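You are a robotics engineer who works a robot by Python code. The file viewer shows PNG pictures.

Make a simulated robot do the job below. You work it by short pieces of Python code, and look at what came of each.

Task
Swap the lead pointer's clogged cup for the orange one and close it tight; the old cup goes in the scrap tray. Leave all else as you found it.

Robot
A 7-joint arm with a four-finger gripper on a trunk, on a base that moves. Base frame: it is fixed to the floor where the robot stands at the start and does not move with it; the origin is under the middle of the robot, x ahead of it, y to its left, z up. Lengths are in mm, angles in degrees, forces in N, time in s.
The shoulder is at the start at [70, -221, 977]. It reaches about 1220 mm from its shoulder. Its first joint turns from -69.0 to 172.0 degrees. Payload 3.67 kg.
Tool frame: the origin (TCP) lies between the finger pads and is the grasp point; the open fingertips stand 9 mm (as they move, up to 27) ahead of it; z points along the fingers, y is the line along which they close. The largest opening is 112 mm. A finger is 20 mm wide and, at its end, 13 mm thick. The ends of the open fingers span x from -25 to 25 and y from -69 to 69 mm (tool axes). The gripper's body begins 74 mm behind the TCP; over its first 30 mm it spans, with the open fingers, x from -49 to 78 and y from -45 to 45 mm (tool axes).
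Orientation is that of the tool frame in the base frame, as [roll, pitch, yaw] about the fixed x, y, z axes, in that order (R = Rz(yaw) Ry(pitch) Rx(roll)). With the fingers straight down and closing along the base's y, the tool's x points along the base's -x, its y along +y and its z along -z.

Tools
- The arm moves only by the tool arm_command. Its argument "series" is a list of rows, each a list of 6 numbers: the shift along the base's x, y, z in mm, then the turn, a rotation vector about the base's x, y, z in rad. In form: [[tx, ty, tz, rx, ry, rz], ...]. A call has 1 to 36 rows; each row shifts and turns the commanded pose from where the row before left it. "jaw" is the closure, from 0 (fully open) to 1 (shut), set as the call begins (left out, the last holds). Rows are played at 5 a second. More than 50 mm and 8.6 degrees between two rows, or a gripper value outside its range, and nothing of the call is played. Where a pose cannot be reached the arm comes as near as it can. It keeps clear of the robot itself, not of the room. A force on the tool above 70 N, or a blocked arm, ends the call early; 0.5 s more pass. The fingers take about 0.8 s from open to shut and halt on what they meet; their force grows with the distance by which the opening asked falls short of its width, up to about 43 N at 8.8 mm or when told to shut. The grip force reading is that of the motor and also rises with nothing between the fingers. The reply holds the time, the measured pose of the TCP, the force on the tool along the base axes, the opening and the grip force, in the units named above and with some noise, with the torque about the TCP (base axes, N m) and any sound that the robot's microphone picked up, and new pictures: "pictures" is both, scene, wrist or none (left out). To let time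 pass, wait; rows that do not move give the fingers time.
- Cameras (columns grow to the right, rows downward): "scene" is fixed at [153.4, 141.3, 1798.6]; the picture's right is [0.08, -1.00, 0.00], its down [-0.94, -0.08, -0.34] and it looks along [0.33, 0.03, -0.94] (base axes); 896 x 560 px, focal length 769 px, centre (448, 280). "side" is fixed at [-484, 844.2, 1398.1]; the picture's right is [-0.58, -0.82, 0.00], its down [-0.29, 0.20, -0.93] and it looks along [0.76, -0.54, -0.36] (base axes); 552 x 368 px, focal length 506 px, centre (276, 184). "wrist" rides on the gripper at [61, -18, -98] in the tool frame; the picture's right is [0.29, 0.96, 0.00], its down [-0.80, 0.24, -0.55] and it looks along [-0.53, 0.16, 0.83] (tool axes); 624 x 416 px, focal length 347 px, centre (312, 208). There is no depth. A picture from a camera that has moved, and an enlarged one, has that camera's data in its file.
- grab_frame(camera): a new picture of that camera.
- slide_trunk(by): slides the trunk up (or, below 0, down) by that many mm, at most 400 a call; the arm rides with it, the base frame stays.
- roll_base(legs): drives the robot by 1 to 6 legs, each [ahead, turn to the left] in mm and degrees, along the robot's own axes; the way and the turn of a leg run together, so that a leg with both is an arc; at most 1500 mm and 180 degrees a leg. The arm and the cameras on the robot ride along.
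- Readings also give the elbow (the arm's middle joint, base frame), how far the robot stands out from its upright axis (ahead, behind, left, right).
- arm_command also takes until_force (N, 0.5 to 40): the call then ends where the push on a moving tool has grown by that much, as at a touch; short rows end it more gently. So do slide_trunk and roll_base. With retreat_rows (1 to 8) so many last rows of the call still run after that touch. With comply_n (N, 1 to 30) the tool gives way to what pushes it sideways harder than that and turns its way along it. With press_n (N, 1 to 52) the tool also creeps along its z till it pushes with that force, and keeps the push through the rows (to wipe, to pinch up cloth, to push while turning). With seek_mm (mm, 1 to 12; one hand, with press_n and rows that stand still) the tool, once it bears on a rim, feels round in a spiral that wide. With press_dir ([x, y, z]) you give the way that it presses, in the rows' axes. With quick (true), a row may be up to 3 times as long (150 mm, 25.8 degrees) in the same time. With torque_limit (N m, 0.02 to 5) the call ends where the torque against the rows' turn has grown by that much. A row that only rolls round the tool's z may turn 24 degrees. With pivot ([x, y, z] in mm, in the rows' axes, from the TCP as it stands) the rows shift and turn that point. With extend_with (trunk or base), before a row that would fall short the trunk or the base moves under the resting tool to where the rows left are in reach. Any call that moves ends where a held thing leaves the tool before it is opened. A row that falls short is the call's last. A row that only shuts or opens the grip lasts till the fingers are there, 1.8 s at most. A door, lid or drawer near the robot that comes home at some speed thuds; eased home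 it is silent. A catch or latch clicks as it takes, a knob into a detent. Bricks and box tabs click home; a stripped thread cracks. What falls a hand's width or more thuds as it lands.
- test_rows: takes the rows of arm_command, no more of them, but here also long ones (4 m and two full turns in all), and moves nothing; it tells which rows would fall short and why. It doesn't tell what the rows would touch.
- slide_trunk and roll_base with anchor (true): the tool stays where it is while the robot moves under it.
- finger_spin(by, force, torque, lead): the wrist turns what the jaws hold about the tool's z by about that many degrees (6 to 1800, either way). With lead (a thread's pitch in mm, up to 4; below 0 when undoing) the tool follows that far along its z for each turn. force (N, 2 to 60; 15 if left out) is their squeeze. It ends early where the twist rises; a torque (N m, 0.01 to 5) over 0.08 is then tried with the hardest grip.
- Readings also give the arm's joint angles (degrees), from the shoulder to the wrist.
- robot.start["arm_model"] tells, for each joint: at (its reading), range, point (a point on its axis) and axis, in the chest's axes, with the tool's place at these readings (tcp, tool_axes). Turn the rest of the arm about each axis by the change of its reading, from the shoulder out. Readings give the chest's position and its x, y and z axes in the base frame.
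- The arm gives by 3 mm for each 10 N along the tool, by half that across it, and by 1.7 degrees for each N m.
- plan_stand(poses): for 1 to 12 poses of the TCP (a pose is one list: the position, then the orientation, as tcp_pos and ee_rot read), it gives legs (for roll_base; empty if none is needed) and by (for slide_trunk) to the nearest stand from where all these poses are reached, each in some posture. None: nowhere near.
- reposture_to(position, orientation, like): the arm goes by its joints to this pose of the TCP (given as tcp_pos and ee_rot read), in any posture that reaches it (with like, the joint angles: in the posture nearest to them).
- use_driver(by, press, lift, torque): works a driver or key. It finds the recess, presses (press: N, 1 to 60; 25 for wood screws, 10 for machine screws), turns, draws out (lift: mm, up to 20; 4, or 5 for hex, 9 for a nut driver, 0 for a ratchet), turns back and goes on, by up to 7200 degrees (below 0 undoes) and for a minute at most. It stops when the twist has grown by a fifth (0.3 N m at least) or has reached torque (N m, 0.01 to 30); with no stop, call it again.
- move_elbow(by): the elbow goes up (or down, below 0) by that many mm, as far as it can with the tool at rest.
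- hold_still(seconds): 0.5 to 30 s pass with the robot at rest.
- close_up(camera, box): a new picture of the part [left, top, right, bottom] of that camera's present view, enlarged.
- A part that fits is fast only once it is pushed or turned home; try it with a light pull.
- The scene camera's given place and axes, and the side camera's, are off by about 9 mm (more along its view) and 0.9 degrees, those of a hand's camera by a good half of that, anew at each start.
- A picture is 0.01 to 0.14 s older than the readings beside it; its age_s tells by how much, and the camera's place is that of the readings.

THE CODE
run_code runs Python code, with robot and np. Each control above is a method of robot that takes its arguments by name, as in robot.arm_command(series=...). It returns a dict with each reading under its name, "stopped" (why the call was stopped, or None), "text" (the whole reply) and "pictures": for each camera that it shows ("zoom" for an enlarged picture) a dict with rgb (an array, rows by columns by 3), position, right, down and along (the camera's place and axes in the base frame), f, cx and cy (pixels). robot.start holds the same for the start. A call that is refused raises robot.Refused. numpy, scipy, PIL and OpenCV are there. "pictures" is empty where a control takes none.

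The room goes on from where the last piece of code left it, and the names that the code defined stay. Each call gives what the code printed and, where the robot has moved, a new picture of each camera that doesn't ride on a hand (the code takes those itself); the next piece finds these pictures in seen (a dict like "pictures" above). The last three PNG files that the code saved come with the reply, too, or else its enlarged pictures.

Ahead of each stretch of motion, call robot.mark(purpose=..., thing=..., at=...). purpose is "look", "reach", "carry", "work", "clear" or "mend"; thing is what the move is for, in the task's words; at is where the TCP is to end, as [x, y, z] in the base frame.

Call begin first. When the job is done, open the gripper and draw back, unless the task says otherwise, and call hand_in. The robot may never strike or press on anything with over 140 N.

Request:
begin()

```text
The code runs in /workdir/runs/start0.
clock: 0.0
tcp_pos: [626.4, -105.6, 1123.9]
ee_rot: [179.9, 0.0, -179.9]
wrist_force: [0.0, -0.9, 0.5]
ft_torque: [0.01, 0.01, 0.0]
finger_gap: 112.3
grip_force: 0.0
joint angles: [169.6, 7.8, 20.1, 103.5, -11.6, -69.7, 22.8]
elbow: [197.7, -280.3, 1481.3]
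trunk travel left (down, up): [-425.0, 415.0]
robot x, y, heading: [0.5, -0.5, -0.0]
stands out: [687.0, 280.0, 300.0, 356.0]
chest position: [0.4, -0.7, 975.5]
chest axes: [[1.0, 0.0, -0.0001], [0.0, 1.0, 0.0003], [0.0001, -0.0003, 1.0]]
at 0 s; pictures: scene, side
```

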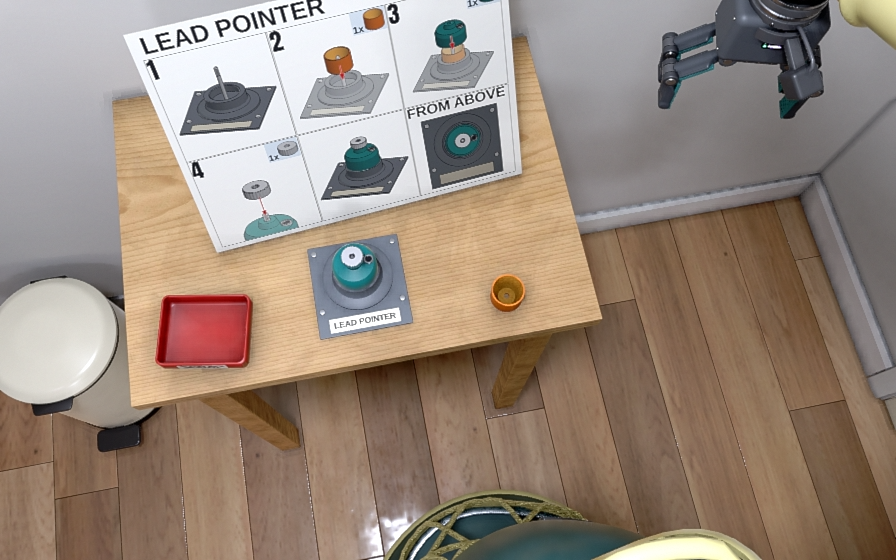

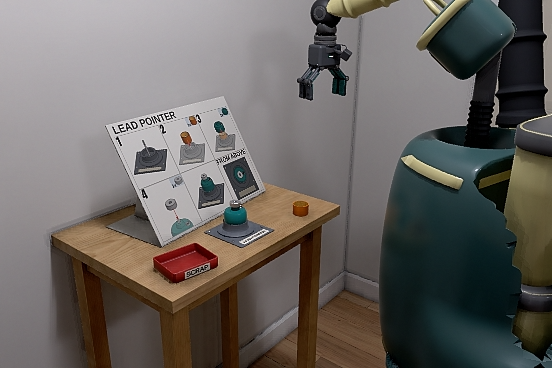

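```python
from PIL import Image
print(robot.start.keys())
print(robot.start['arm_model'])
def save(p,name):
    Image.fromarray(p['rgb']).save(name)
r=robot.close_up(camera='scene', box=[120,0,530,260]); save(r['pictures']['zoom'],'a.png')
print(r['text'])
r=robot.close_up(camera='scene', box=[290,220,430,345]); save(r['pictures']['zoom'],'b.png')
r=robot.close_up(camera='side', box=[190,180,320,260]); save(r['pictures']['zoom'],'c.png')
```

```text
dict_keys(['stopped', 'text', 'clock', 'tcp_pos', 'ee_rot', 'wrist_force', 'ft_torque', 'finger_gap', 'grip_force', 'joint angles', 'elbow', 'trunk travel left (down, up)', 'robot x, y, heading', 'stands out', 'chest position', 'chest axes', 'pictures', 'arm_model'])
{'at': [169.6, 7.84, 20.13, 103.49, -11.56, -69.67, 22.77], 'range': [[-66.0, 170.0], [-23.0, 147.0], [-147.0, 147.0], [2.0, 144.0], [-164.0, 164.0], [-115.0, 115.0], [-172.0, 172.0]], 'point': [[69.9, -135.9, 0.1], [69.9, -221.2, 0.2], [97.8, -242.4, 152.2], [196.9, -279.5, 502.3], [344.0, -225.6, 482.6], [626.2, -107.1, 369.3], [626.2, -107.1, 314.3]], 'axis': [[0.0, -1.0, 0.0003], [0.9836, 0.0, -0.1805], [0.1788, -0.1361, 0.9744], [-0.3154, 0.9302, 0.1878], [0.8646, 0.3633, -0.3472], [0.3874, -0.9219, 0.0002], [0.0002, -0.0001, -1.0]], 'slides': [False, False, False, False, False, False, False], 'tcp': [626.3, -107.1, 147.8], 'tool_axes': [[-1.0, -0.0005, -0.0002], [-0.0005, 1.0, -0.0001], [0.0002, -0.0001, -1.0]]}
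2.15 times; it has an f, cx and cy of its own
at 0 s; pictures: a.png, b.png, c.png
```

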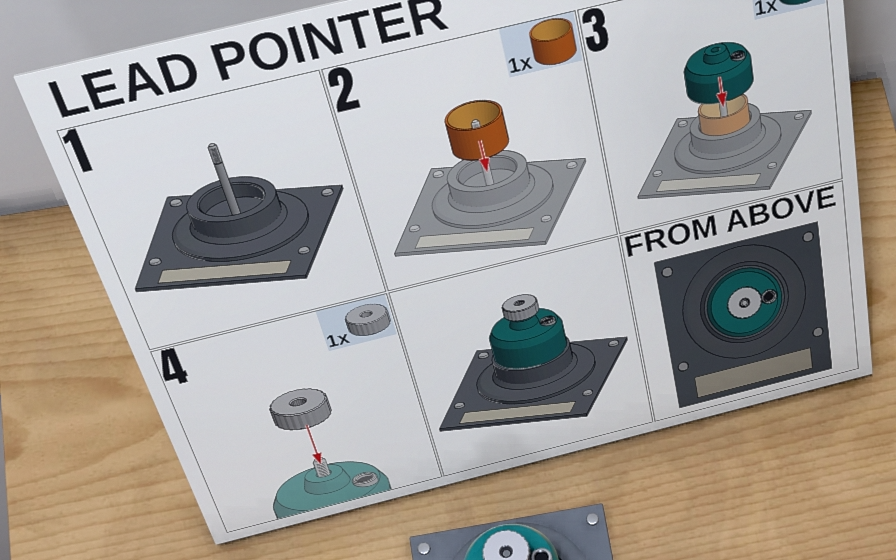

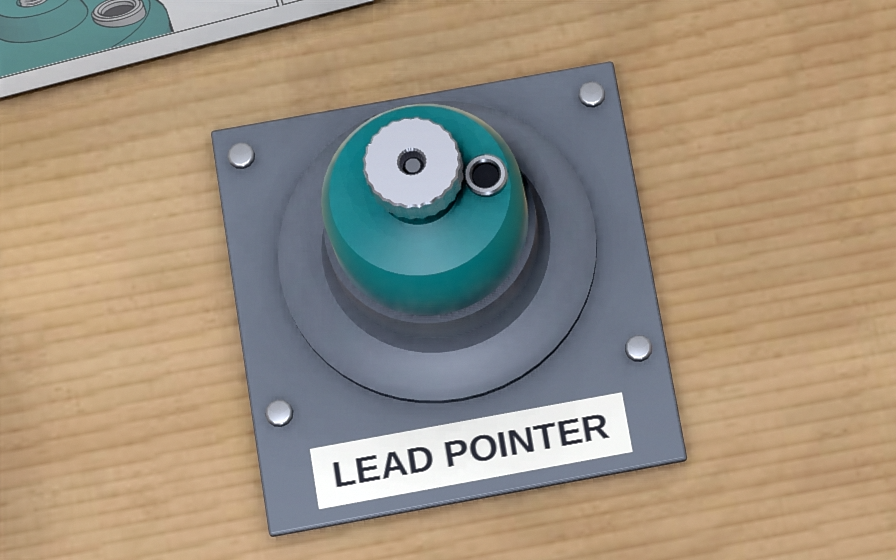

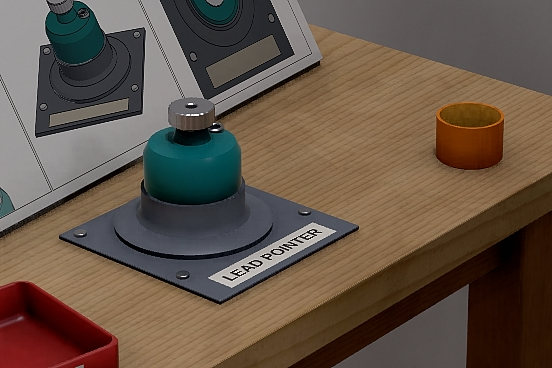

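```python
Z={}
def cu(cam,box,name):
    r=robot.close_up(camera=cam, box=box); p=r['pictures']['zoom']; save(p,name+'.png'); Z[name]=p
    print(name,{k:v for k,v in p.items() if k!='rgb'},p['rgb'].shape)
    return p
cu('scene',[170,30,400,150],'a')
cu('scene',[385,0,535,110],'b')
cu('scene',[467,268,547,318],'c')
```

```text
a {'position': array([ 153.4,  141.3, 1798.6]), 'right': array([ 0.0815, -0.9967,  0.    ]), 'down': array([-0.9391, -0.0768, -0.335 ]), 'along': array([ 0.3339,  0.0273, -0.9422]), 'f': 2996.9, 'cx': 1083.0, 'cy': 1020.2, 'age_s': 0.04} (560, 896, 3)
b {'position': array([ 153.4,  141.3, 1798.6]), 'right': array([ 0.0815, -0.9967,  0.    ]), 'down': array([-0.9391, -0.0768, -0.335 ]), 'along': array([ 0.3339,  0.0273, -0.9422]), 'f': 3916.4, 'cx': 386.9, 'cy': 1425.5, 'age_s': 0.04} (560, 896, 3)
c {'position': array([ 153.4,  141.3, 1798.6]), 'right': array([ 0.0815, -0.9967,  0.    ]), 'down': array([-0.9391, -0.0768, -0.335 ]), 'along': array([ 0.3339,  0.0273, -0.9422]), 'f': 8616.1, 'cx': -212.8, 'cy': 134.4, 'age_s': 0.04} (560, 896, 3)
at 0 s; pictures: a.png, b.png, c.png
```

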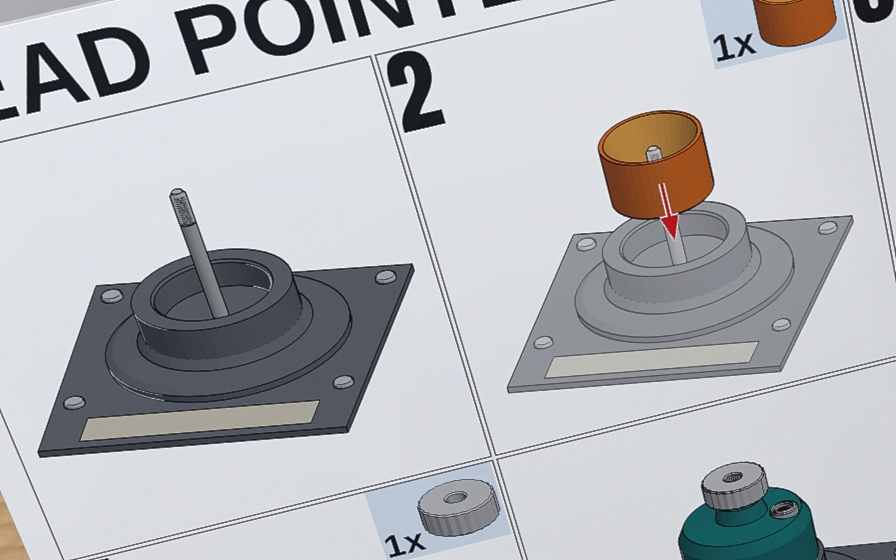

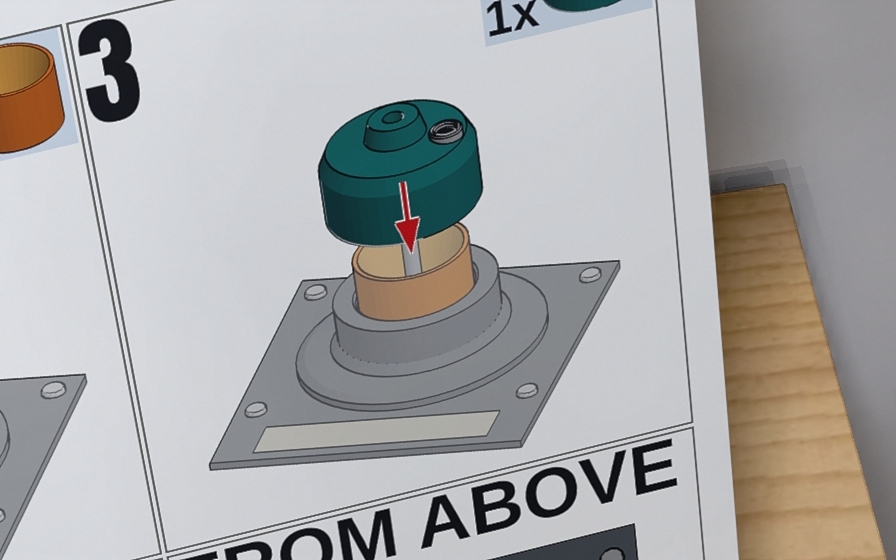

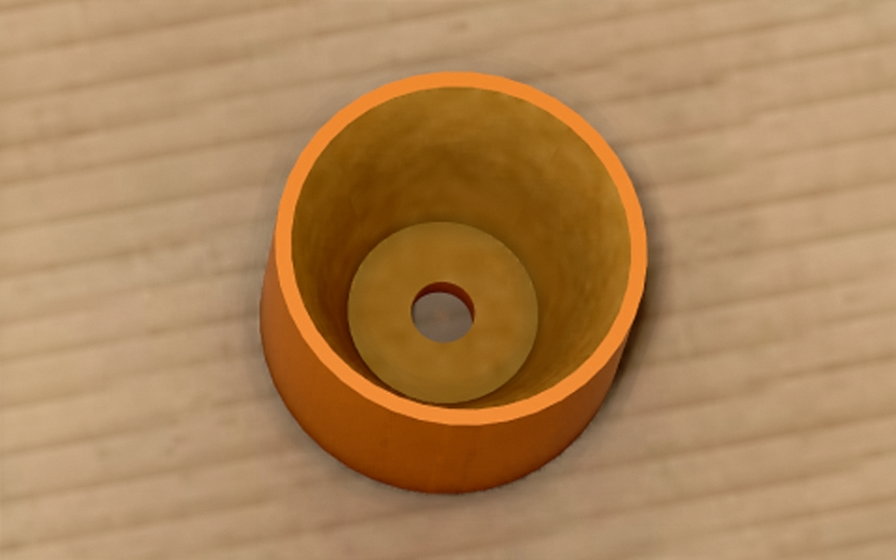

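```python
cu('scene',[200,125,420,250],'d')
cu('side',[200,192,278,250],'e')
cu('scene',[400,90,530,195],'f')
```

```text
d {'position': array([ 153.4,  141.3, 1798.6]), 'right': array([ 0.0815, -0.9967,  0.    ]), 'down': array([-0.9391, -0.0768, -0.335 ]), 'along': array([ 0.3339,  0.0273, -0.9422]), 'f': 3133.1, 'cx': 1010.0, 'cy': 656.7, 'age_s': 0.04} (560, 896, 3)
e {'position': array([-484. ,  844.2, 1398.1]), 'right': array([-0.5755, -0.8178,  0.    ]), 'down': array([-0.2909,  0.2047, -0.9346]), 'along': array([ 0.7643, -0.5379, -0.3557]), 'f': 3207.5, 'cx': 510.8, 'cy': -50.8, 'age_s': 0.049} (368, 552, 3)
f {'position': array([ 153.4,  141.3, 1798.6]), 'right': array([ 0.0815, -0.9967,  0.    ]), 'down': array([-0.9391, -0.0768, -0.335 ]), 'along': array([ 0.3339,  0.0273, -0.9422]), 'f': 4102.9, 'cx': 357.3, 'cy': 1013.3, 'age_s': 0.04} (560, 896, 3)
at 0 s; pictures: d.png, e.png, f.png
```

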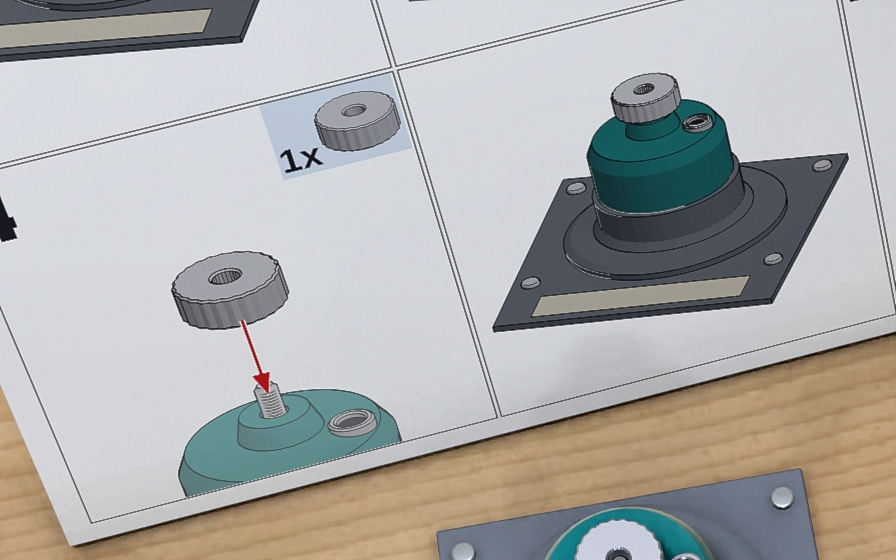

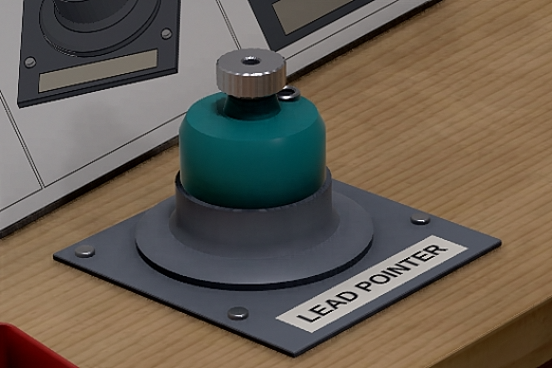

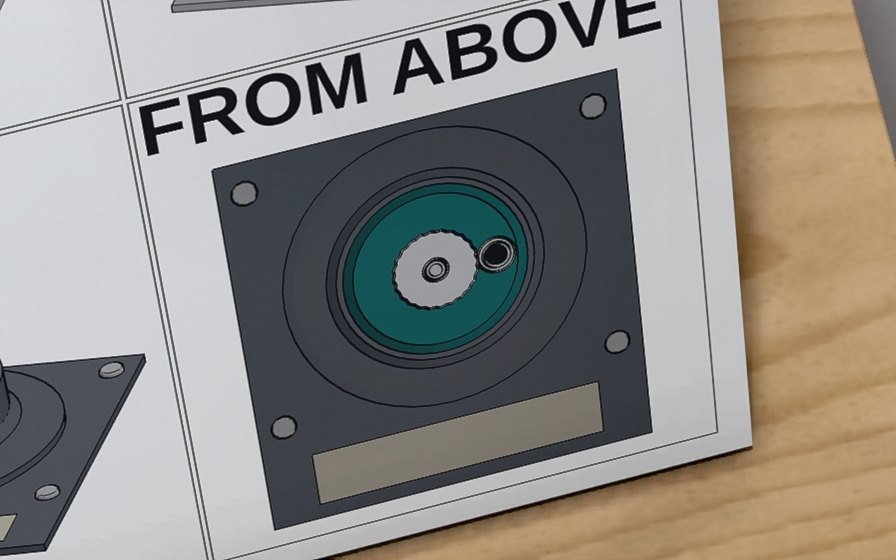

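```python
pb=cu('scene',[290,220,430,345],'g')
pc=cu('side',[280,190,320,222],'h')
def ray(p,u,v):
    d=np.array(p['along'])+np.array(p['right'])*(u-p['cx'])/p['f']+np.array(p['down'])*(v-p['cy'])/p['f']
    return np.array(p['position'],float),d/np.linalg.norm(d)
def tri(*obs):
    A=np.zeros((3,3));b=np.zeros(3);rs=[]
    for p,u,v in obs:
        o,d=ray(p,u,v);M=np.eye(3)-np.outer(d,d);A+=M;b+=M@o;rs.append((o,M))
    x=np.linalg.solve(A,b)
    return x,[round(float(np.linalg.norm(M@(x-o))),1) for o,M in rs]
def onz(p,u,v,z):
    o,d=ray(p,u,v);return o+d*(z-o[2])/d[2]
def proj(p,x):
    d=np.array(x)-np.array(p['position']);z=d@np.array(p['along'])
    return np.array([p['cx']+p['f']*(d@np.array(p['right']))/z,p['cy']+p['f']*(d@np.array(p['down']))/z])
np.set_printoptions(precision=1,suppress=True)
e=Z['e']
for n,a,b in [('rivFL',(241,155),(85,251)),('rivNL',(279,412),(238,313)),('rivNR',(638,348),(421,218)),('cFL',(212,131),(53,255)),('cNL',(271,535),(294,353)),('cNR',(686,460),(501,240)),('nut',(412,162),(251,60)),('guide',(486,174),(288,94))]:
    print(n,tri((pb,*a),(e,*b)))
S=robot.start['pictures']['scene'];D=robot.start['pictures']['side']
for n,a,b in [('tabNL',(131,406),(172,303)),('tabNR',(602,319),(340,206)),('tabFL',(112,101),(51,235)),('sheetTL',(124,35),(105,125)),('sheetBL',(218,251),(162,247)),('sheetBR',(522,174),(265,190))]:
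    print(n,tri((S,*a),(D,*b)))
```

```text
g {'position': array([ 153.4,  141.3, 1798.6]), 'right': array([ 0.0815, -0.9967,  0.    ]), 'down': array([-0.9391, -0.0768, -0.335 ]), 'along': array([ 0.3339,  0.0273, -0.9422]), 'f': 3446.4, 'cx': 842.2, 'cy': 268.8, 'age_s': 0.04} (560, 896, 3)
h {'position': array([-484. ,  844.2, 1398.1]), 'right': array([-0.5755, -0.8178,  0.    ]), 'down': array([-0.2909,  0.2047, -0.9346]), 'along': array([ 0.7643, -0.5379, -0.3557]), 'f': 5813.7, 'cx': 0.0, 'cy': -69.0, 'age_s': 0.049} (368, 552, 3)
rivFL (array([506.6, 346. , 858.6]), [1.2, 1.2])
rivNL (array([429.5, 324.3, 858.3]), [1.1, 1.1])
rivNR (array([457.6, 224.7, 857.9]), [0.5, 0.5])
cFL (array([514. , 355.9, 856.8]), [1.3, 1.3])
cNL (array([393.9, 322.1, 856.7]), [1.0, 1.0])
cNR (array([426.2, 208.2, 856.1]), [0.0, 0.0])
nut (array([481.7, 284.5, 930.5]), [0.5, 0.5])
guide (array([486.9, 266.4, 910.5]), [1.2, 1.2])
tabNL (array([290.2, 541.7, 853.3]), [3.3, 3.3])
tabNR (array([453.9, -31.9, 849.6]), [1.5, 1.5])
tabFL (array([714.1, 661.5, 856.8]), [3.3, 3.3])
sheetTL (array([ 638.4,  522.8, 1120.2]), [1.3, 1.3])
sheetBL (array([500.2, 470.6, 858.5]), [2.9, 2.9])
sheetBR (array([649.5,  82.4, 859. ]), [2.7, 2.7])
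at 0 s; pictures: g.png, h.png
```

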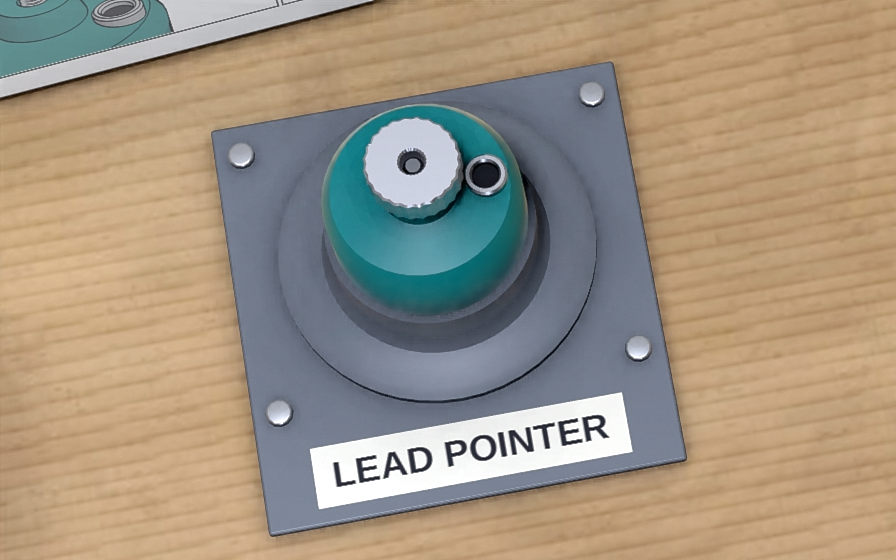

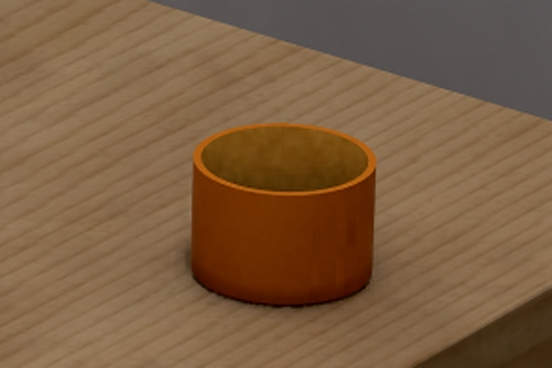

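```python
c=Z['c'];h=Z['h']
print('cup top',tri((c,461,248),(h,284,159)))
print('cup bot',tri((c,443,317),(h,282,268)))
for n,a,b in [('trayFL',(161,295),(152,260)),('trayFR',(251,295),(195,243)),('trayNR',(248,366),(218,258)),('trayNL',(156,366),(174,276))]:
    print(n,tri((S,*a),(D,*b)))
cu('scene',[640,0,850,130],'a')
cu('side',[280,30,380,110],'b')
r=robot.grab_frame(camera='wrist'); w=r['pictures']['wrist']; save(w,'w.png'); print({k:v for k,v in w.items() if k!='rgb'})
```

```text
cup top (array([472. ,  91.7, 880.2]), [0.7, 0.7])
cup bot (array([472.7,  91.6, 852.9]), [0.4, 0.4])
trayFL (array([427.7, 523.8, 876.4]), [4.4, 4.4])
trayFR (array([439.8, 414.3, 876.3]), [0.2, 0.2])
trayNR (array([350.1, 404.3, 875.6]), [1.4, 1.4])
trayNL (array([338.2, 512.8, 877.3]), [2.2, 2.2])
a {'position': array([ 153.4,  141.3, 1798.6]), 'right': array([ 0.1, -1. ,  0. ]), 'down': array([-0.9, -0.1, -0.3]), 'along': array([ 0.3,  0. , -0.9]), 'f': 3282.3, 'cx': -819.2, 'cy': 1194.7, 'age_s': 0.04} (560, 896, 3)
b {'position': array([-484. ,  844.2, 1398.1]), 'right': array([-0.6, -0.8,  0. ]), 'down': array([-0.3,  0.2, -0.9]), 'along': array([ 0.8, -0.5, -0.4]), 'f': 2325.5, 'cx': 27.6, 'cy': 708.4, 'age_s': 0.049} (368, 552, 3)
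{'position': array([ 566.2, -126.6, 1221.8]), 'right': array([-0.3,  1. ,  0. ]), 'down': array([0.8, 0.2, 0.6]), 'along': array([ 0.5,  0.2, -0.8]), 'f': 347.0, 'cx': 312.0, 'cy': 208.0, 'age_s': 0.022}
at 0 s; pictures: a.png, b.png, w.png
```

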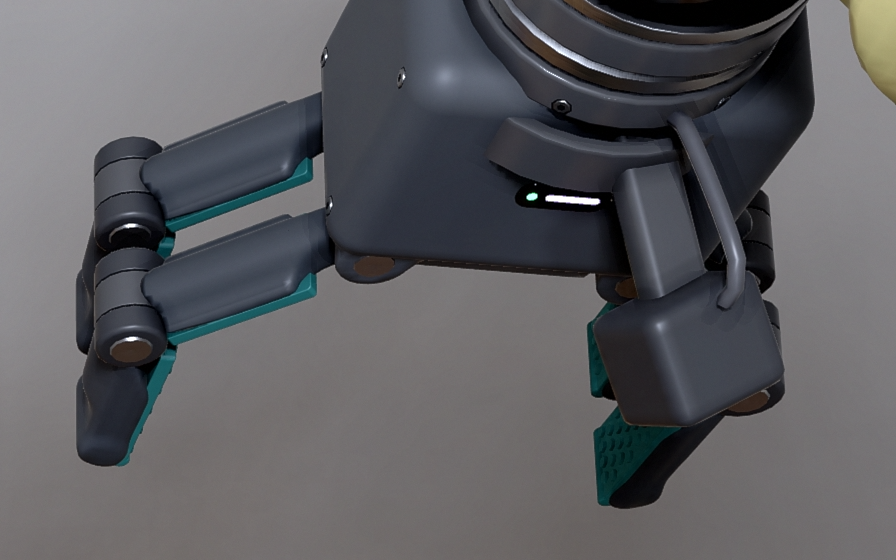

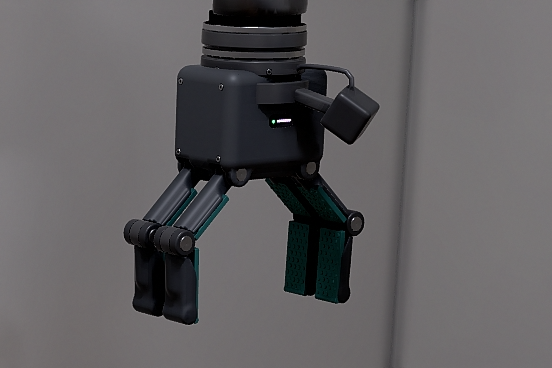

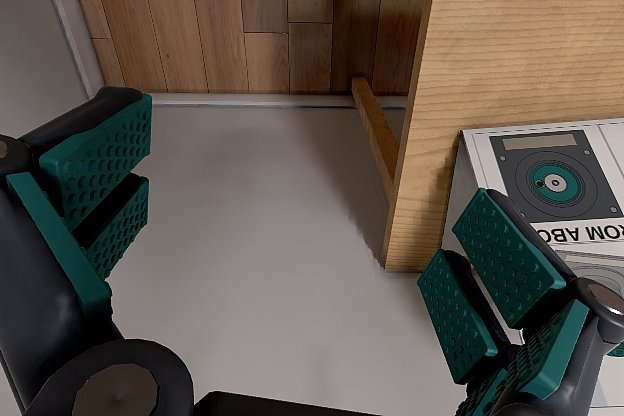

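```python
from scipy.spatial.transform import Rotation as Rot
import cv2
def cu(cam,box,name):
    r=robot.close_up(camera=cam, box=[int(round(b)) for b in box]); p=r['pictures']['zoom']; save(p,name+'.png'); Z[name]=p
    return p
cu('scene',[195,58,255,108],'a')
cu('wrist',[20,70,200,300],'fl0')
cu('wrist',[400,170,600,400],'fr0')
def RR(rpy): return Rot.from_euler('xyz',rpy,degrees=True)
def down(yaw): return RR([180,0,180+yaw])
p0=np.array(robot.start['tcp_pos']);R0=RR(robot.start['ee_rot'])
for yaw in (0,16,40):
    rv=(down(yaw)*R0.inv()).as_rotvec()
    rows=[[*(np.array([482,285,1030])-p0),*rv],[0,0,-90,0,0,0],[0,0,80,0,0,0],[-93,179,0,0,0,0],[0,0,-130,0,0,0],[0,0,130,0,0,0],[83,-372,0,0,0,0],[0,0,-135,0,0,0]]
    print(yaw,robot.test_rows(series=[[float(x) for x in r] for r in rows])['text'])
```

```text
0 every row is in reach
16 every row is in reach
40 every row is in reach
at 0 s; pictures: scene, side, a.png, fl0.png, fr0.png
```

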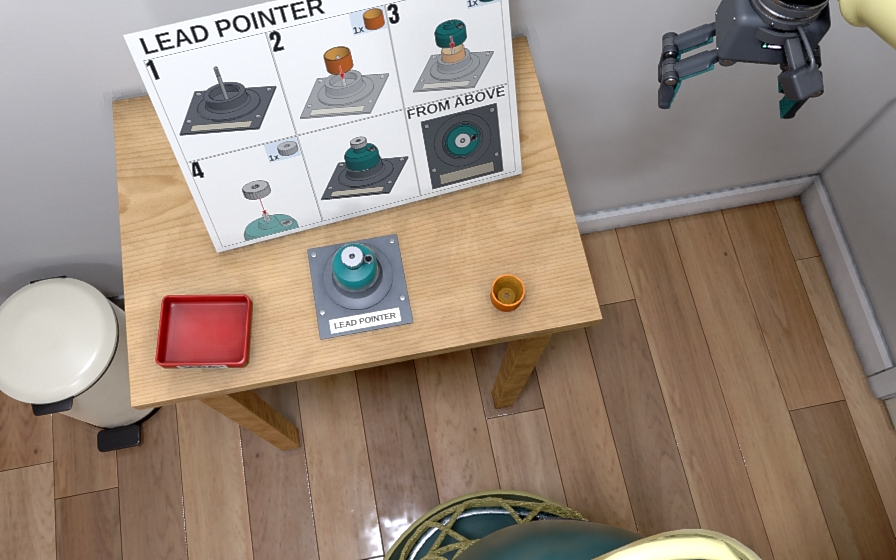

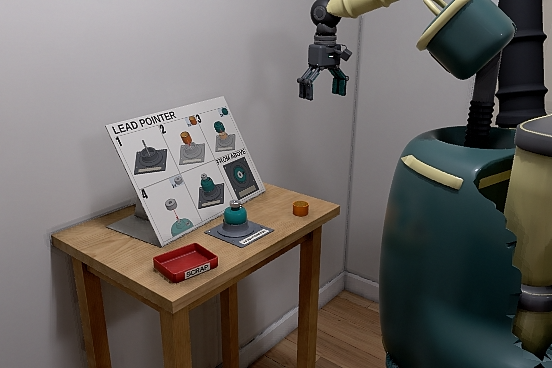

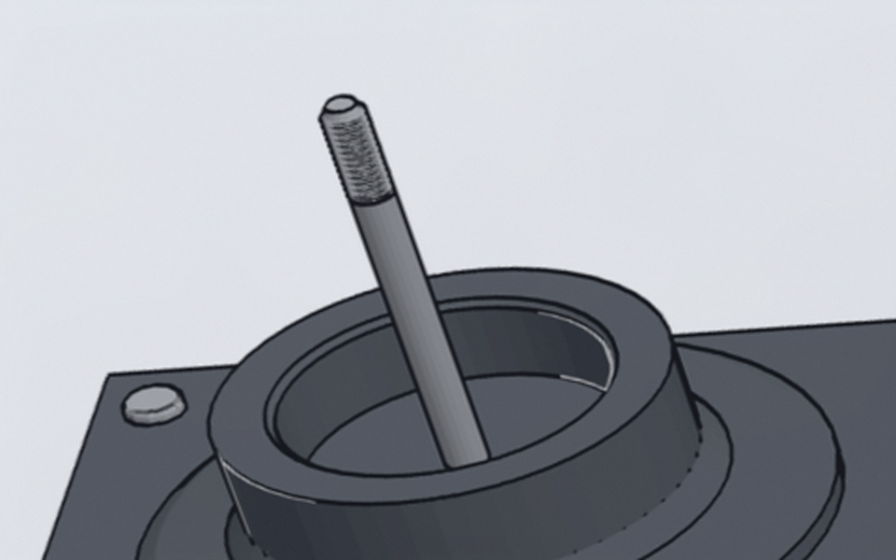

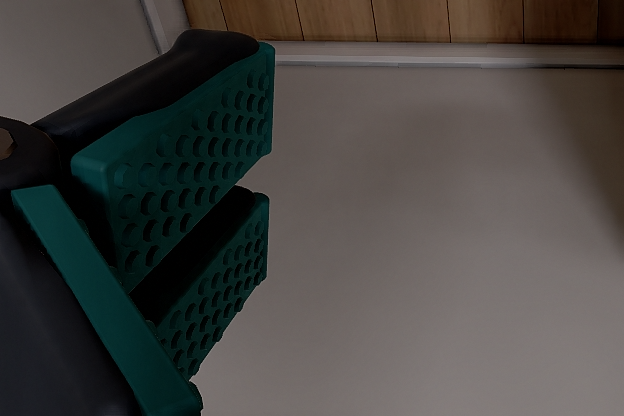

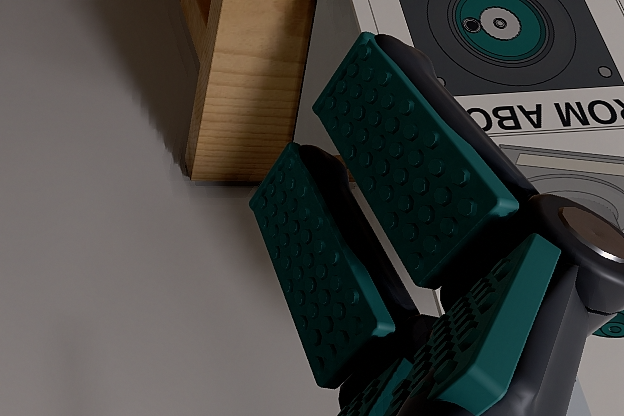

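```python
np.set_printoptions(precision=2,suppress=True)
r=robot.grab_frame(camera='wrist'); print(r.keys()); print(r['text'])
for i in range(3):
    r=robot.hold_still(seconds=0.5); w=robot.grab_frame(camera='wrist')['pictures']['wrist']
    R=RR(r['ee_rot'])
    print(r['tcp_pos'],r['ee_rot'],r['wrist_force'],r['finger_gap'],w['position'],R.inv().apply(w['position']-np.array(r['tcp_pos'])),r['robot x, y, heading'],r['chest position'])
np.set_printoptions(precision=4,suppress=True)
print(R.inv().apply(np.array([w['right'],w['down'],w['along']])))
np.set_printoptions(precision=2,suppress=True)
def bright(p,name,g=0.55):
    Image.fromarray((255*(p['rgb']/255.)**g).astype(np.uint8)).resize((1248,832),Image.BICUBIC).save(name)
bright(cu('wrist',[60,85,240,235],'fl1'),'fl1.png')
bright(cu('wrist',[380,175,560,305],'fr1'),'fr1.png')
```

```text
dict_keys(['stopped', 'text', 'taken', 'pictures'])
taken
[626.4, -105.6, 1123.9] [179.9, 0.0, -179.9] [-0.9, 0.7, -0.2] 112.3 [ 566.1 -126.6 1221.8] [ 60.34 -20.72 -97.94] [0.5, -0.5, -0.0] [0.4, -0.7, 975.5]
[626.4, -105.6, 1123.9] [179.9, 0.0, -179.9] [-0.6, -0.6, 0.0] 112.3 [ 566.1 -126.6 1221.8] [ 60.34 -20.72 -97.94] [0.5, -0.5, -0.0] [0.4, -0.7, 975.5]
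[626.5, -105.6, 1123.9] [179.9, 0.0, -179.9] [-0.1, -0.1, 0.2] 112.3 [ 566.2 -126.6 1221.8] [ 60.34 -20.72 -97.94] [0.5, -0.5, -0.0] [0.4, -0.7, 975.5]
[[ 0.2867  0.9581  0.001 ]
 [-0.7982  0.2395 -0.5528]
 [-0.5298  0.1577  0.8333]]
at 2 s; pictures: scene, side, fl1.png, fr1.png
```

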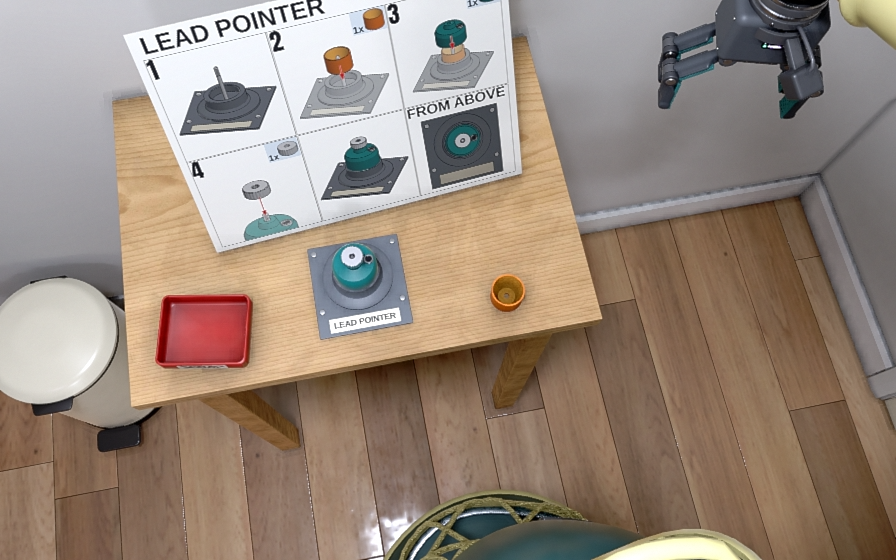

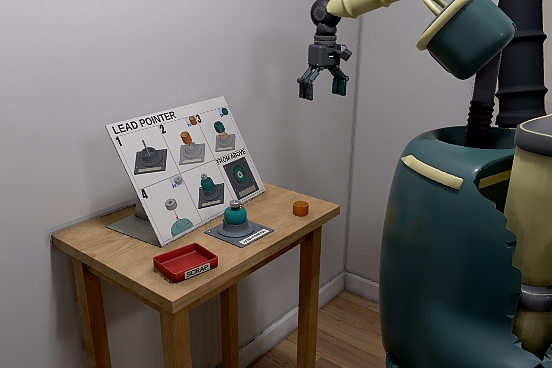

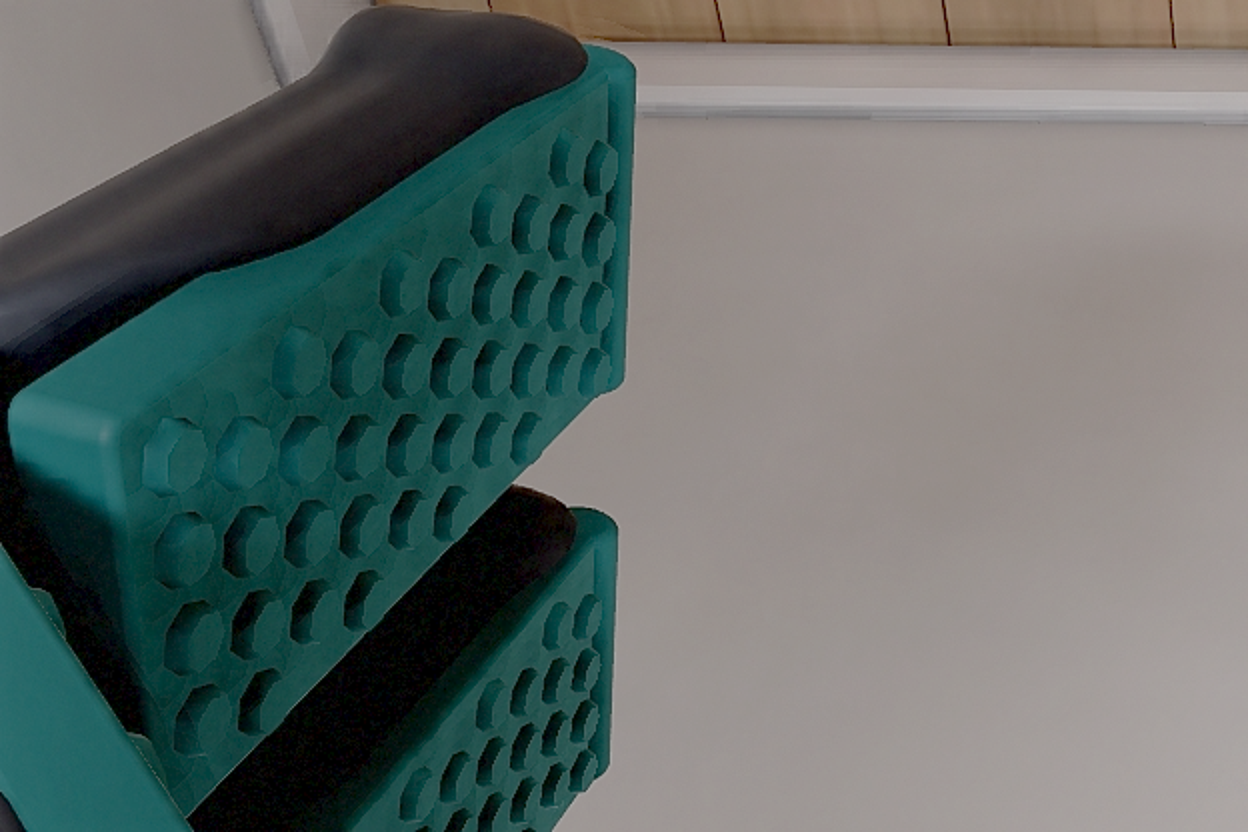

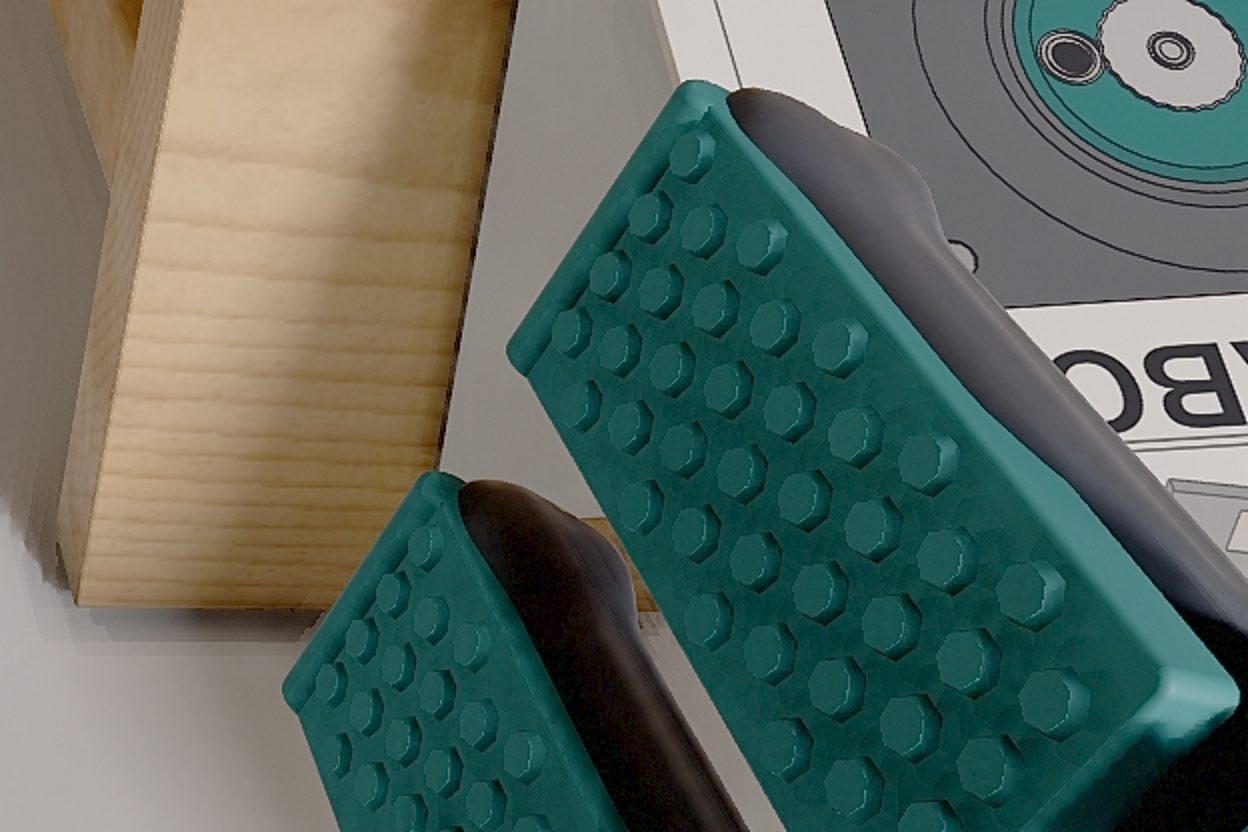

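```python
from scipy.optimize import least_squares
C0=np.array([61,-18,-98.]); A0=np.array([[0.2867,0.9581,0.001],[-0.7982,0.2395,-0.5528],[-0.5298,0.1577,0.8333]])
A0=Rot.from_matrix(A0).as_matrix()
def nrm(p,u,v,k=1): 
    return np.array([((u+.5)/k-p['cx'])/p['f'],((v+.5)/k-p['cy'])/p['f']])
L=[(604,167),(601,237),(599,305),(596,371),(590,616),(588,670),(586,720),(585,770)]
Rr=[(687,158),(646,216),(607,274),(568,332),(422,548),(390,594),(359,639),(328,684)]
oL=np.array([nrm(Z['fl1'],*a,2) for a in L]);oR=np.array([nrm(Z['fr1'],*a,2) for a in Rr])
def camproj(C,A,X):
    d=(np.atleast_2d(X)-C)@A.T;return d[:,:2]/d[:,2:]
def res(q):
    C=C0+q[:3];A=A0@Rot.from_rotvec(np.radians(q[3:6])).as_matrix();s,c=q[6:8]
    xs=np.r_[c+s*np.array([1.5,.5,-.5,-1.5]),-c+s*np.array([1.5,.5,-.5,-1.5])]
    XL=np.c_[xs,np.full(8,-56.15),np.full(8,5.)];XR=XL*[1,-1,1]
    return np.r_[((camproj(C,A,XL)-oL)*347/.3).ravel(),((camproj(C,A,XR)-oR)*347/.3).ravel(),q[:3]/5,q[3:6]/.6]
s=least_squares(res,np.r_[np.zeros(6),4.5,15]);print(s.x,np.abs(s.fun[:32]).max()*.3, np.sqrt(np.diag(np.linalg.inv(s.jac.T@s.jac))))
q0=s.x
```

```text
[ 7.5  -2.86  2.27  1.37  0.77 -0.37  4.15 14.92] 0.7250584938027405 [0.33 0.4  0.24 0.14 0.18 0.09 0.03 0.04]
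at 2 s; pictures: none, as the robot has not moved
```

```python
ST={'r':r}
LOG=[]
def show(r):
    print('t',r['clock'],'tcp',r['tcp_pos'],'rot',r['ee_rot'],'F',r['wrist_force'],'T',r['ft_torque'],'gap',r['finger_gap'],'grip',r['grip_force'],'stopped',r['stopped'])
def upd(r,full=False):
    ST['r']=r;LOG.append({k:v for k,v in r.items() if k!='pictures'})
    if full: print(r['text'])
    else: show(r)
    return r
def cur(): return np.array(ST['r']['tcp_pos'],float),RR(ST['r']['ee_rot'])
def path_rows(pts,Rgoal=None,vmax=40,nmin=2,round_=0):
    p,R=cur();P=[p]+[np.array(x,float) for x in pts]
    if round_>0 and len(P)>2:
        Q=[P[0]]
        for i in range(1,len(P)-1):
            a,b,c_=P[i-1],P[i],P[i+1]
            ra=min(round_,np.linalg.norm(a-b)*.5);rc=min(round_,np.linalg.norm(c_-b)*.5)
            s_=b+(a-b)/np.linalg.norm(a-b)*ra;e_=b+(c_-b)/np.linalg.norm(c_-b)*rc
            for t in np.linspace(0,1,12):Q.append((1-t)**2*s_+2*t*(1-t)*b+t*t*e_)
        Q.append(P[-1]);P=Q
    P=np.array(P);d=np.r_[0,np.cumsum(np.linalg.norm(np.diff(P,axis=0),axis=1))]
    rv=np.zeros(3) if Rgoal is None else (Rgoal*R.inv()).as_rotvec()
    n=int(max(nmin,np.ceil(d[-1]*1.5/vmax),np.ceil(np.degrees(np.linalg.norm(rv))*1.5/7.5)))
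    t=np.linspace(0,1,n+1);s_=3*t**2-2*t**3
    X=np.c_[[np.interp(s_*d[-1],d,P[:,i]) for i in range(3)]].T
    return [[float(v) for v in np.r_[X[i+1]-X[i],rv*(s_[i+1]-s_[i])]] for i in range(n)]
def go(pts,Rgoal=None,vmax=40,nmin=2,round_=0,still=0,full=False,**kw):
    rows=path_rows(pts,Rgoal,vmax,nmin,round_)+[[0.]*6]*still
    return upd(robot.arm_command(series=rows,**kw),full)
def wshot(name,box=None,g=None):
    p=(robot.grab_frame(camera='wrist')['pictures']['wrist'] if box is None else robot.close_up(camera='wrist',box=[int(round(b)) for b in box])['pictures']['zoom'])
    p=dict(p);p['tcp'],p['R']=cur();p['gap']=ST['r']['finger_gap'];Z[name]=p
    bright(p,name+'.png',g or 0.8);return p
robot.mark(purpose='reach',thing="the lead pointer's thumb nut",at=[482,285,1020])
r=go([[490,265,1075],[482,285,1020]],down(0),vmax=45,round_=80,jaw=0.55,still=1,full=True)
w=wshot('w1')
print(w['R'].inv().apply(w['position']-w['tcp']))
```

```text
clock: 5.0
tcp_pos: [483.5, 283.1, 1018.9]
ee_rot: [-179.8, 0.2, -179.9]
wrist_force: [-0.7, -0.1, 0.0]
ft_torque: [0.0, 0.04, 0.0]
finger_gap: 50.0
grip_force: 0.1
joint angles: [155.1, -7.9, 59.4, 99.3, -19.8, -62.6, 67.5]
elbow: [302.5, -119.2, 1432.1]
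joints allow a turn about the tool's z of: [50.0, -280.0]
trunk travel left (down, up): [-425.0, 415.0]
robot x, y, heading: [0.5, -0.5, -0.0]
stands out: [542.0, 280.0, 347.0, 300.0]
chest position: [0.4, -0.6, 975.6]
chest axes: [[1.0, 0.0, -0.0001], [0.0, 1.0, 0.0003], [0.0001, -0.0003, 1.0]]
[ 60.79 -18.94 -98.85]
at 5 s; pictures: scene, side, w1.png
```

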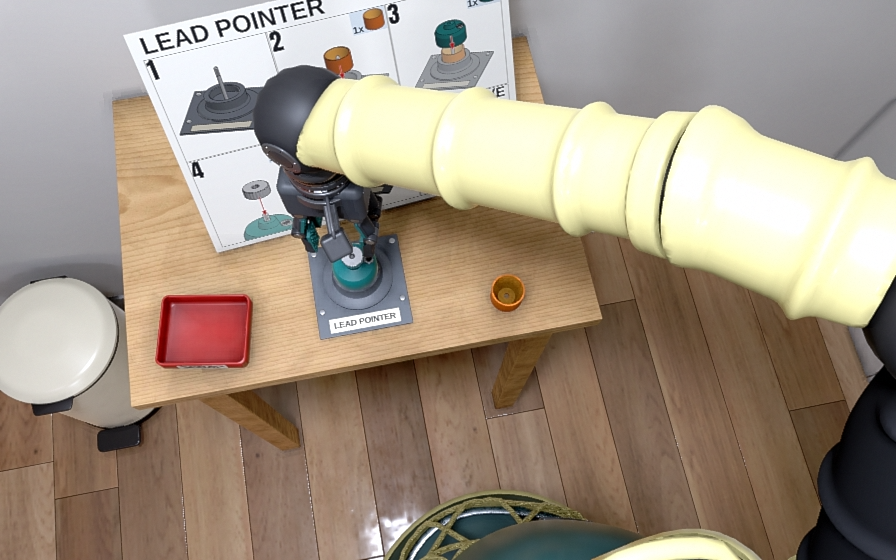

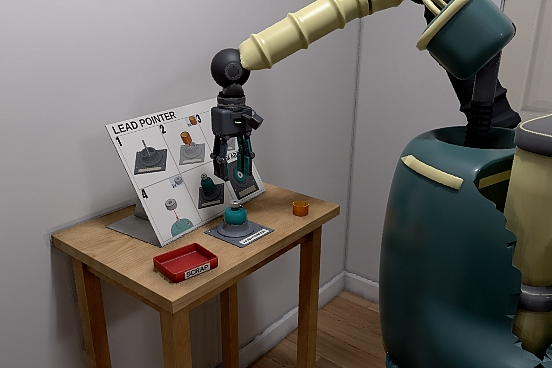

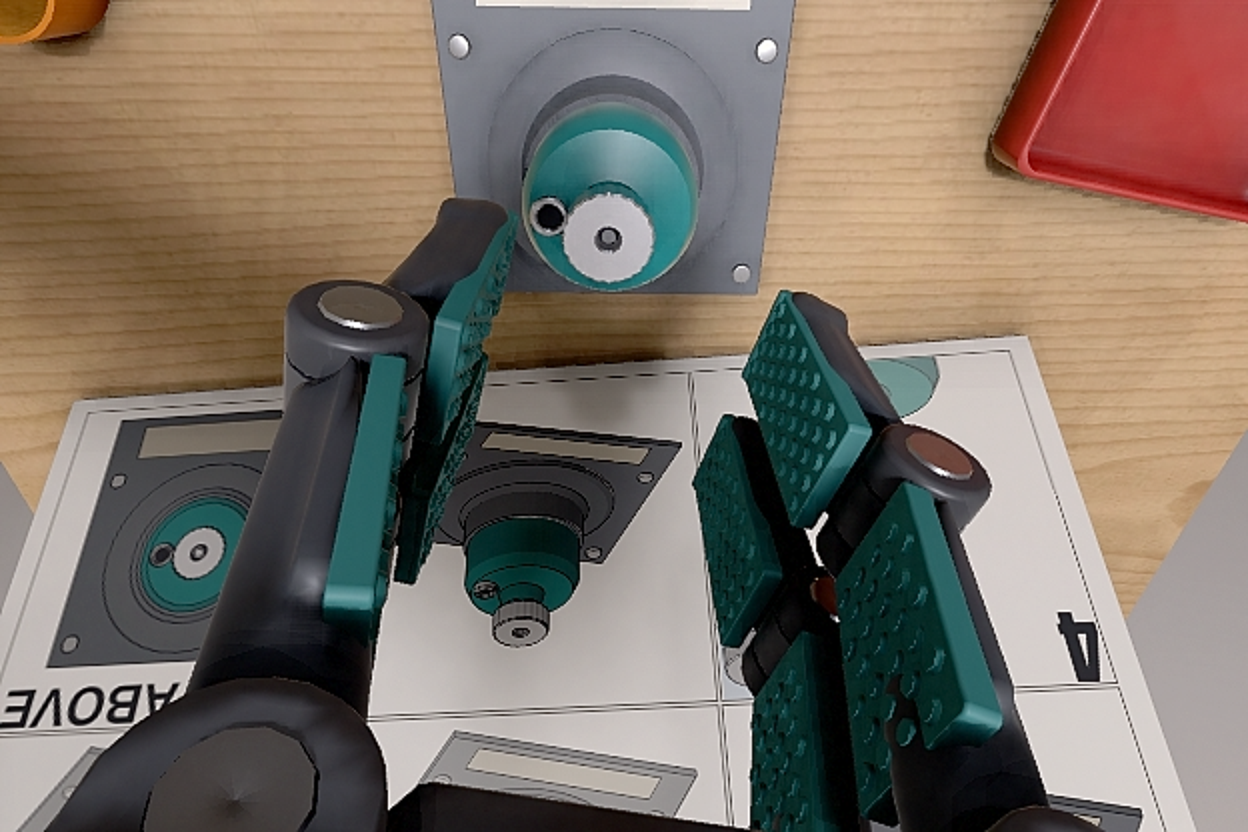

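```python
a=wshot('n1',[200,0,425,150],1.0)
b=wshot('fr2',[320,135,500,275],.55)
c=wshot('fl2',[170,90,350,240],.55)
```

```text
at 5 s; pictures: n1.png, fr2.png, fl2.png
```

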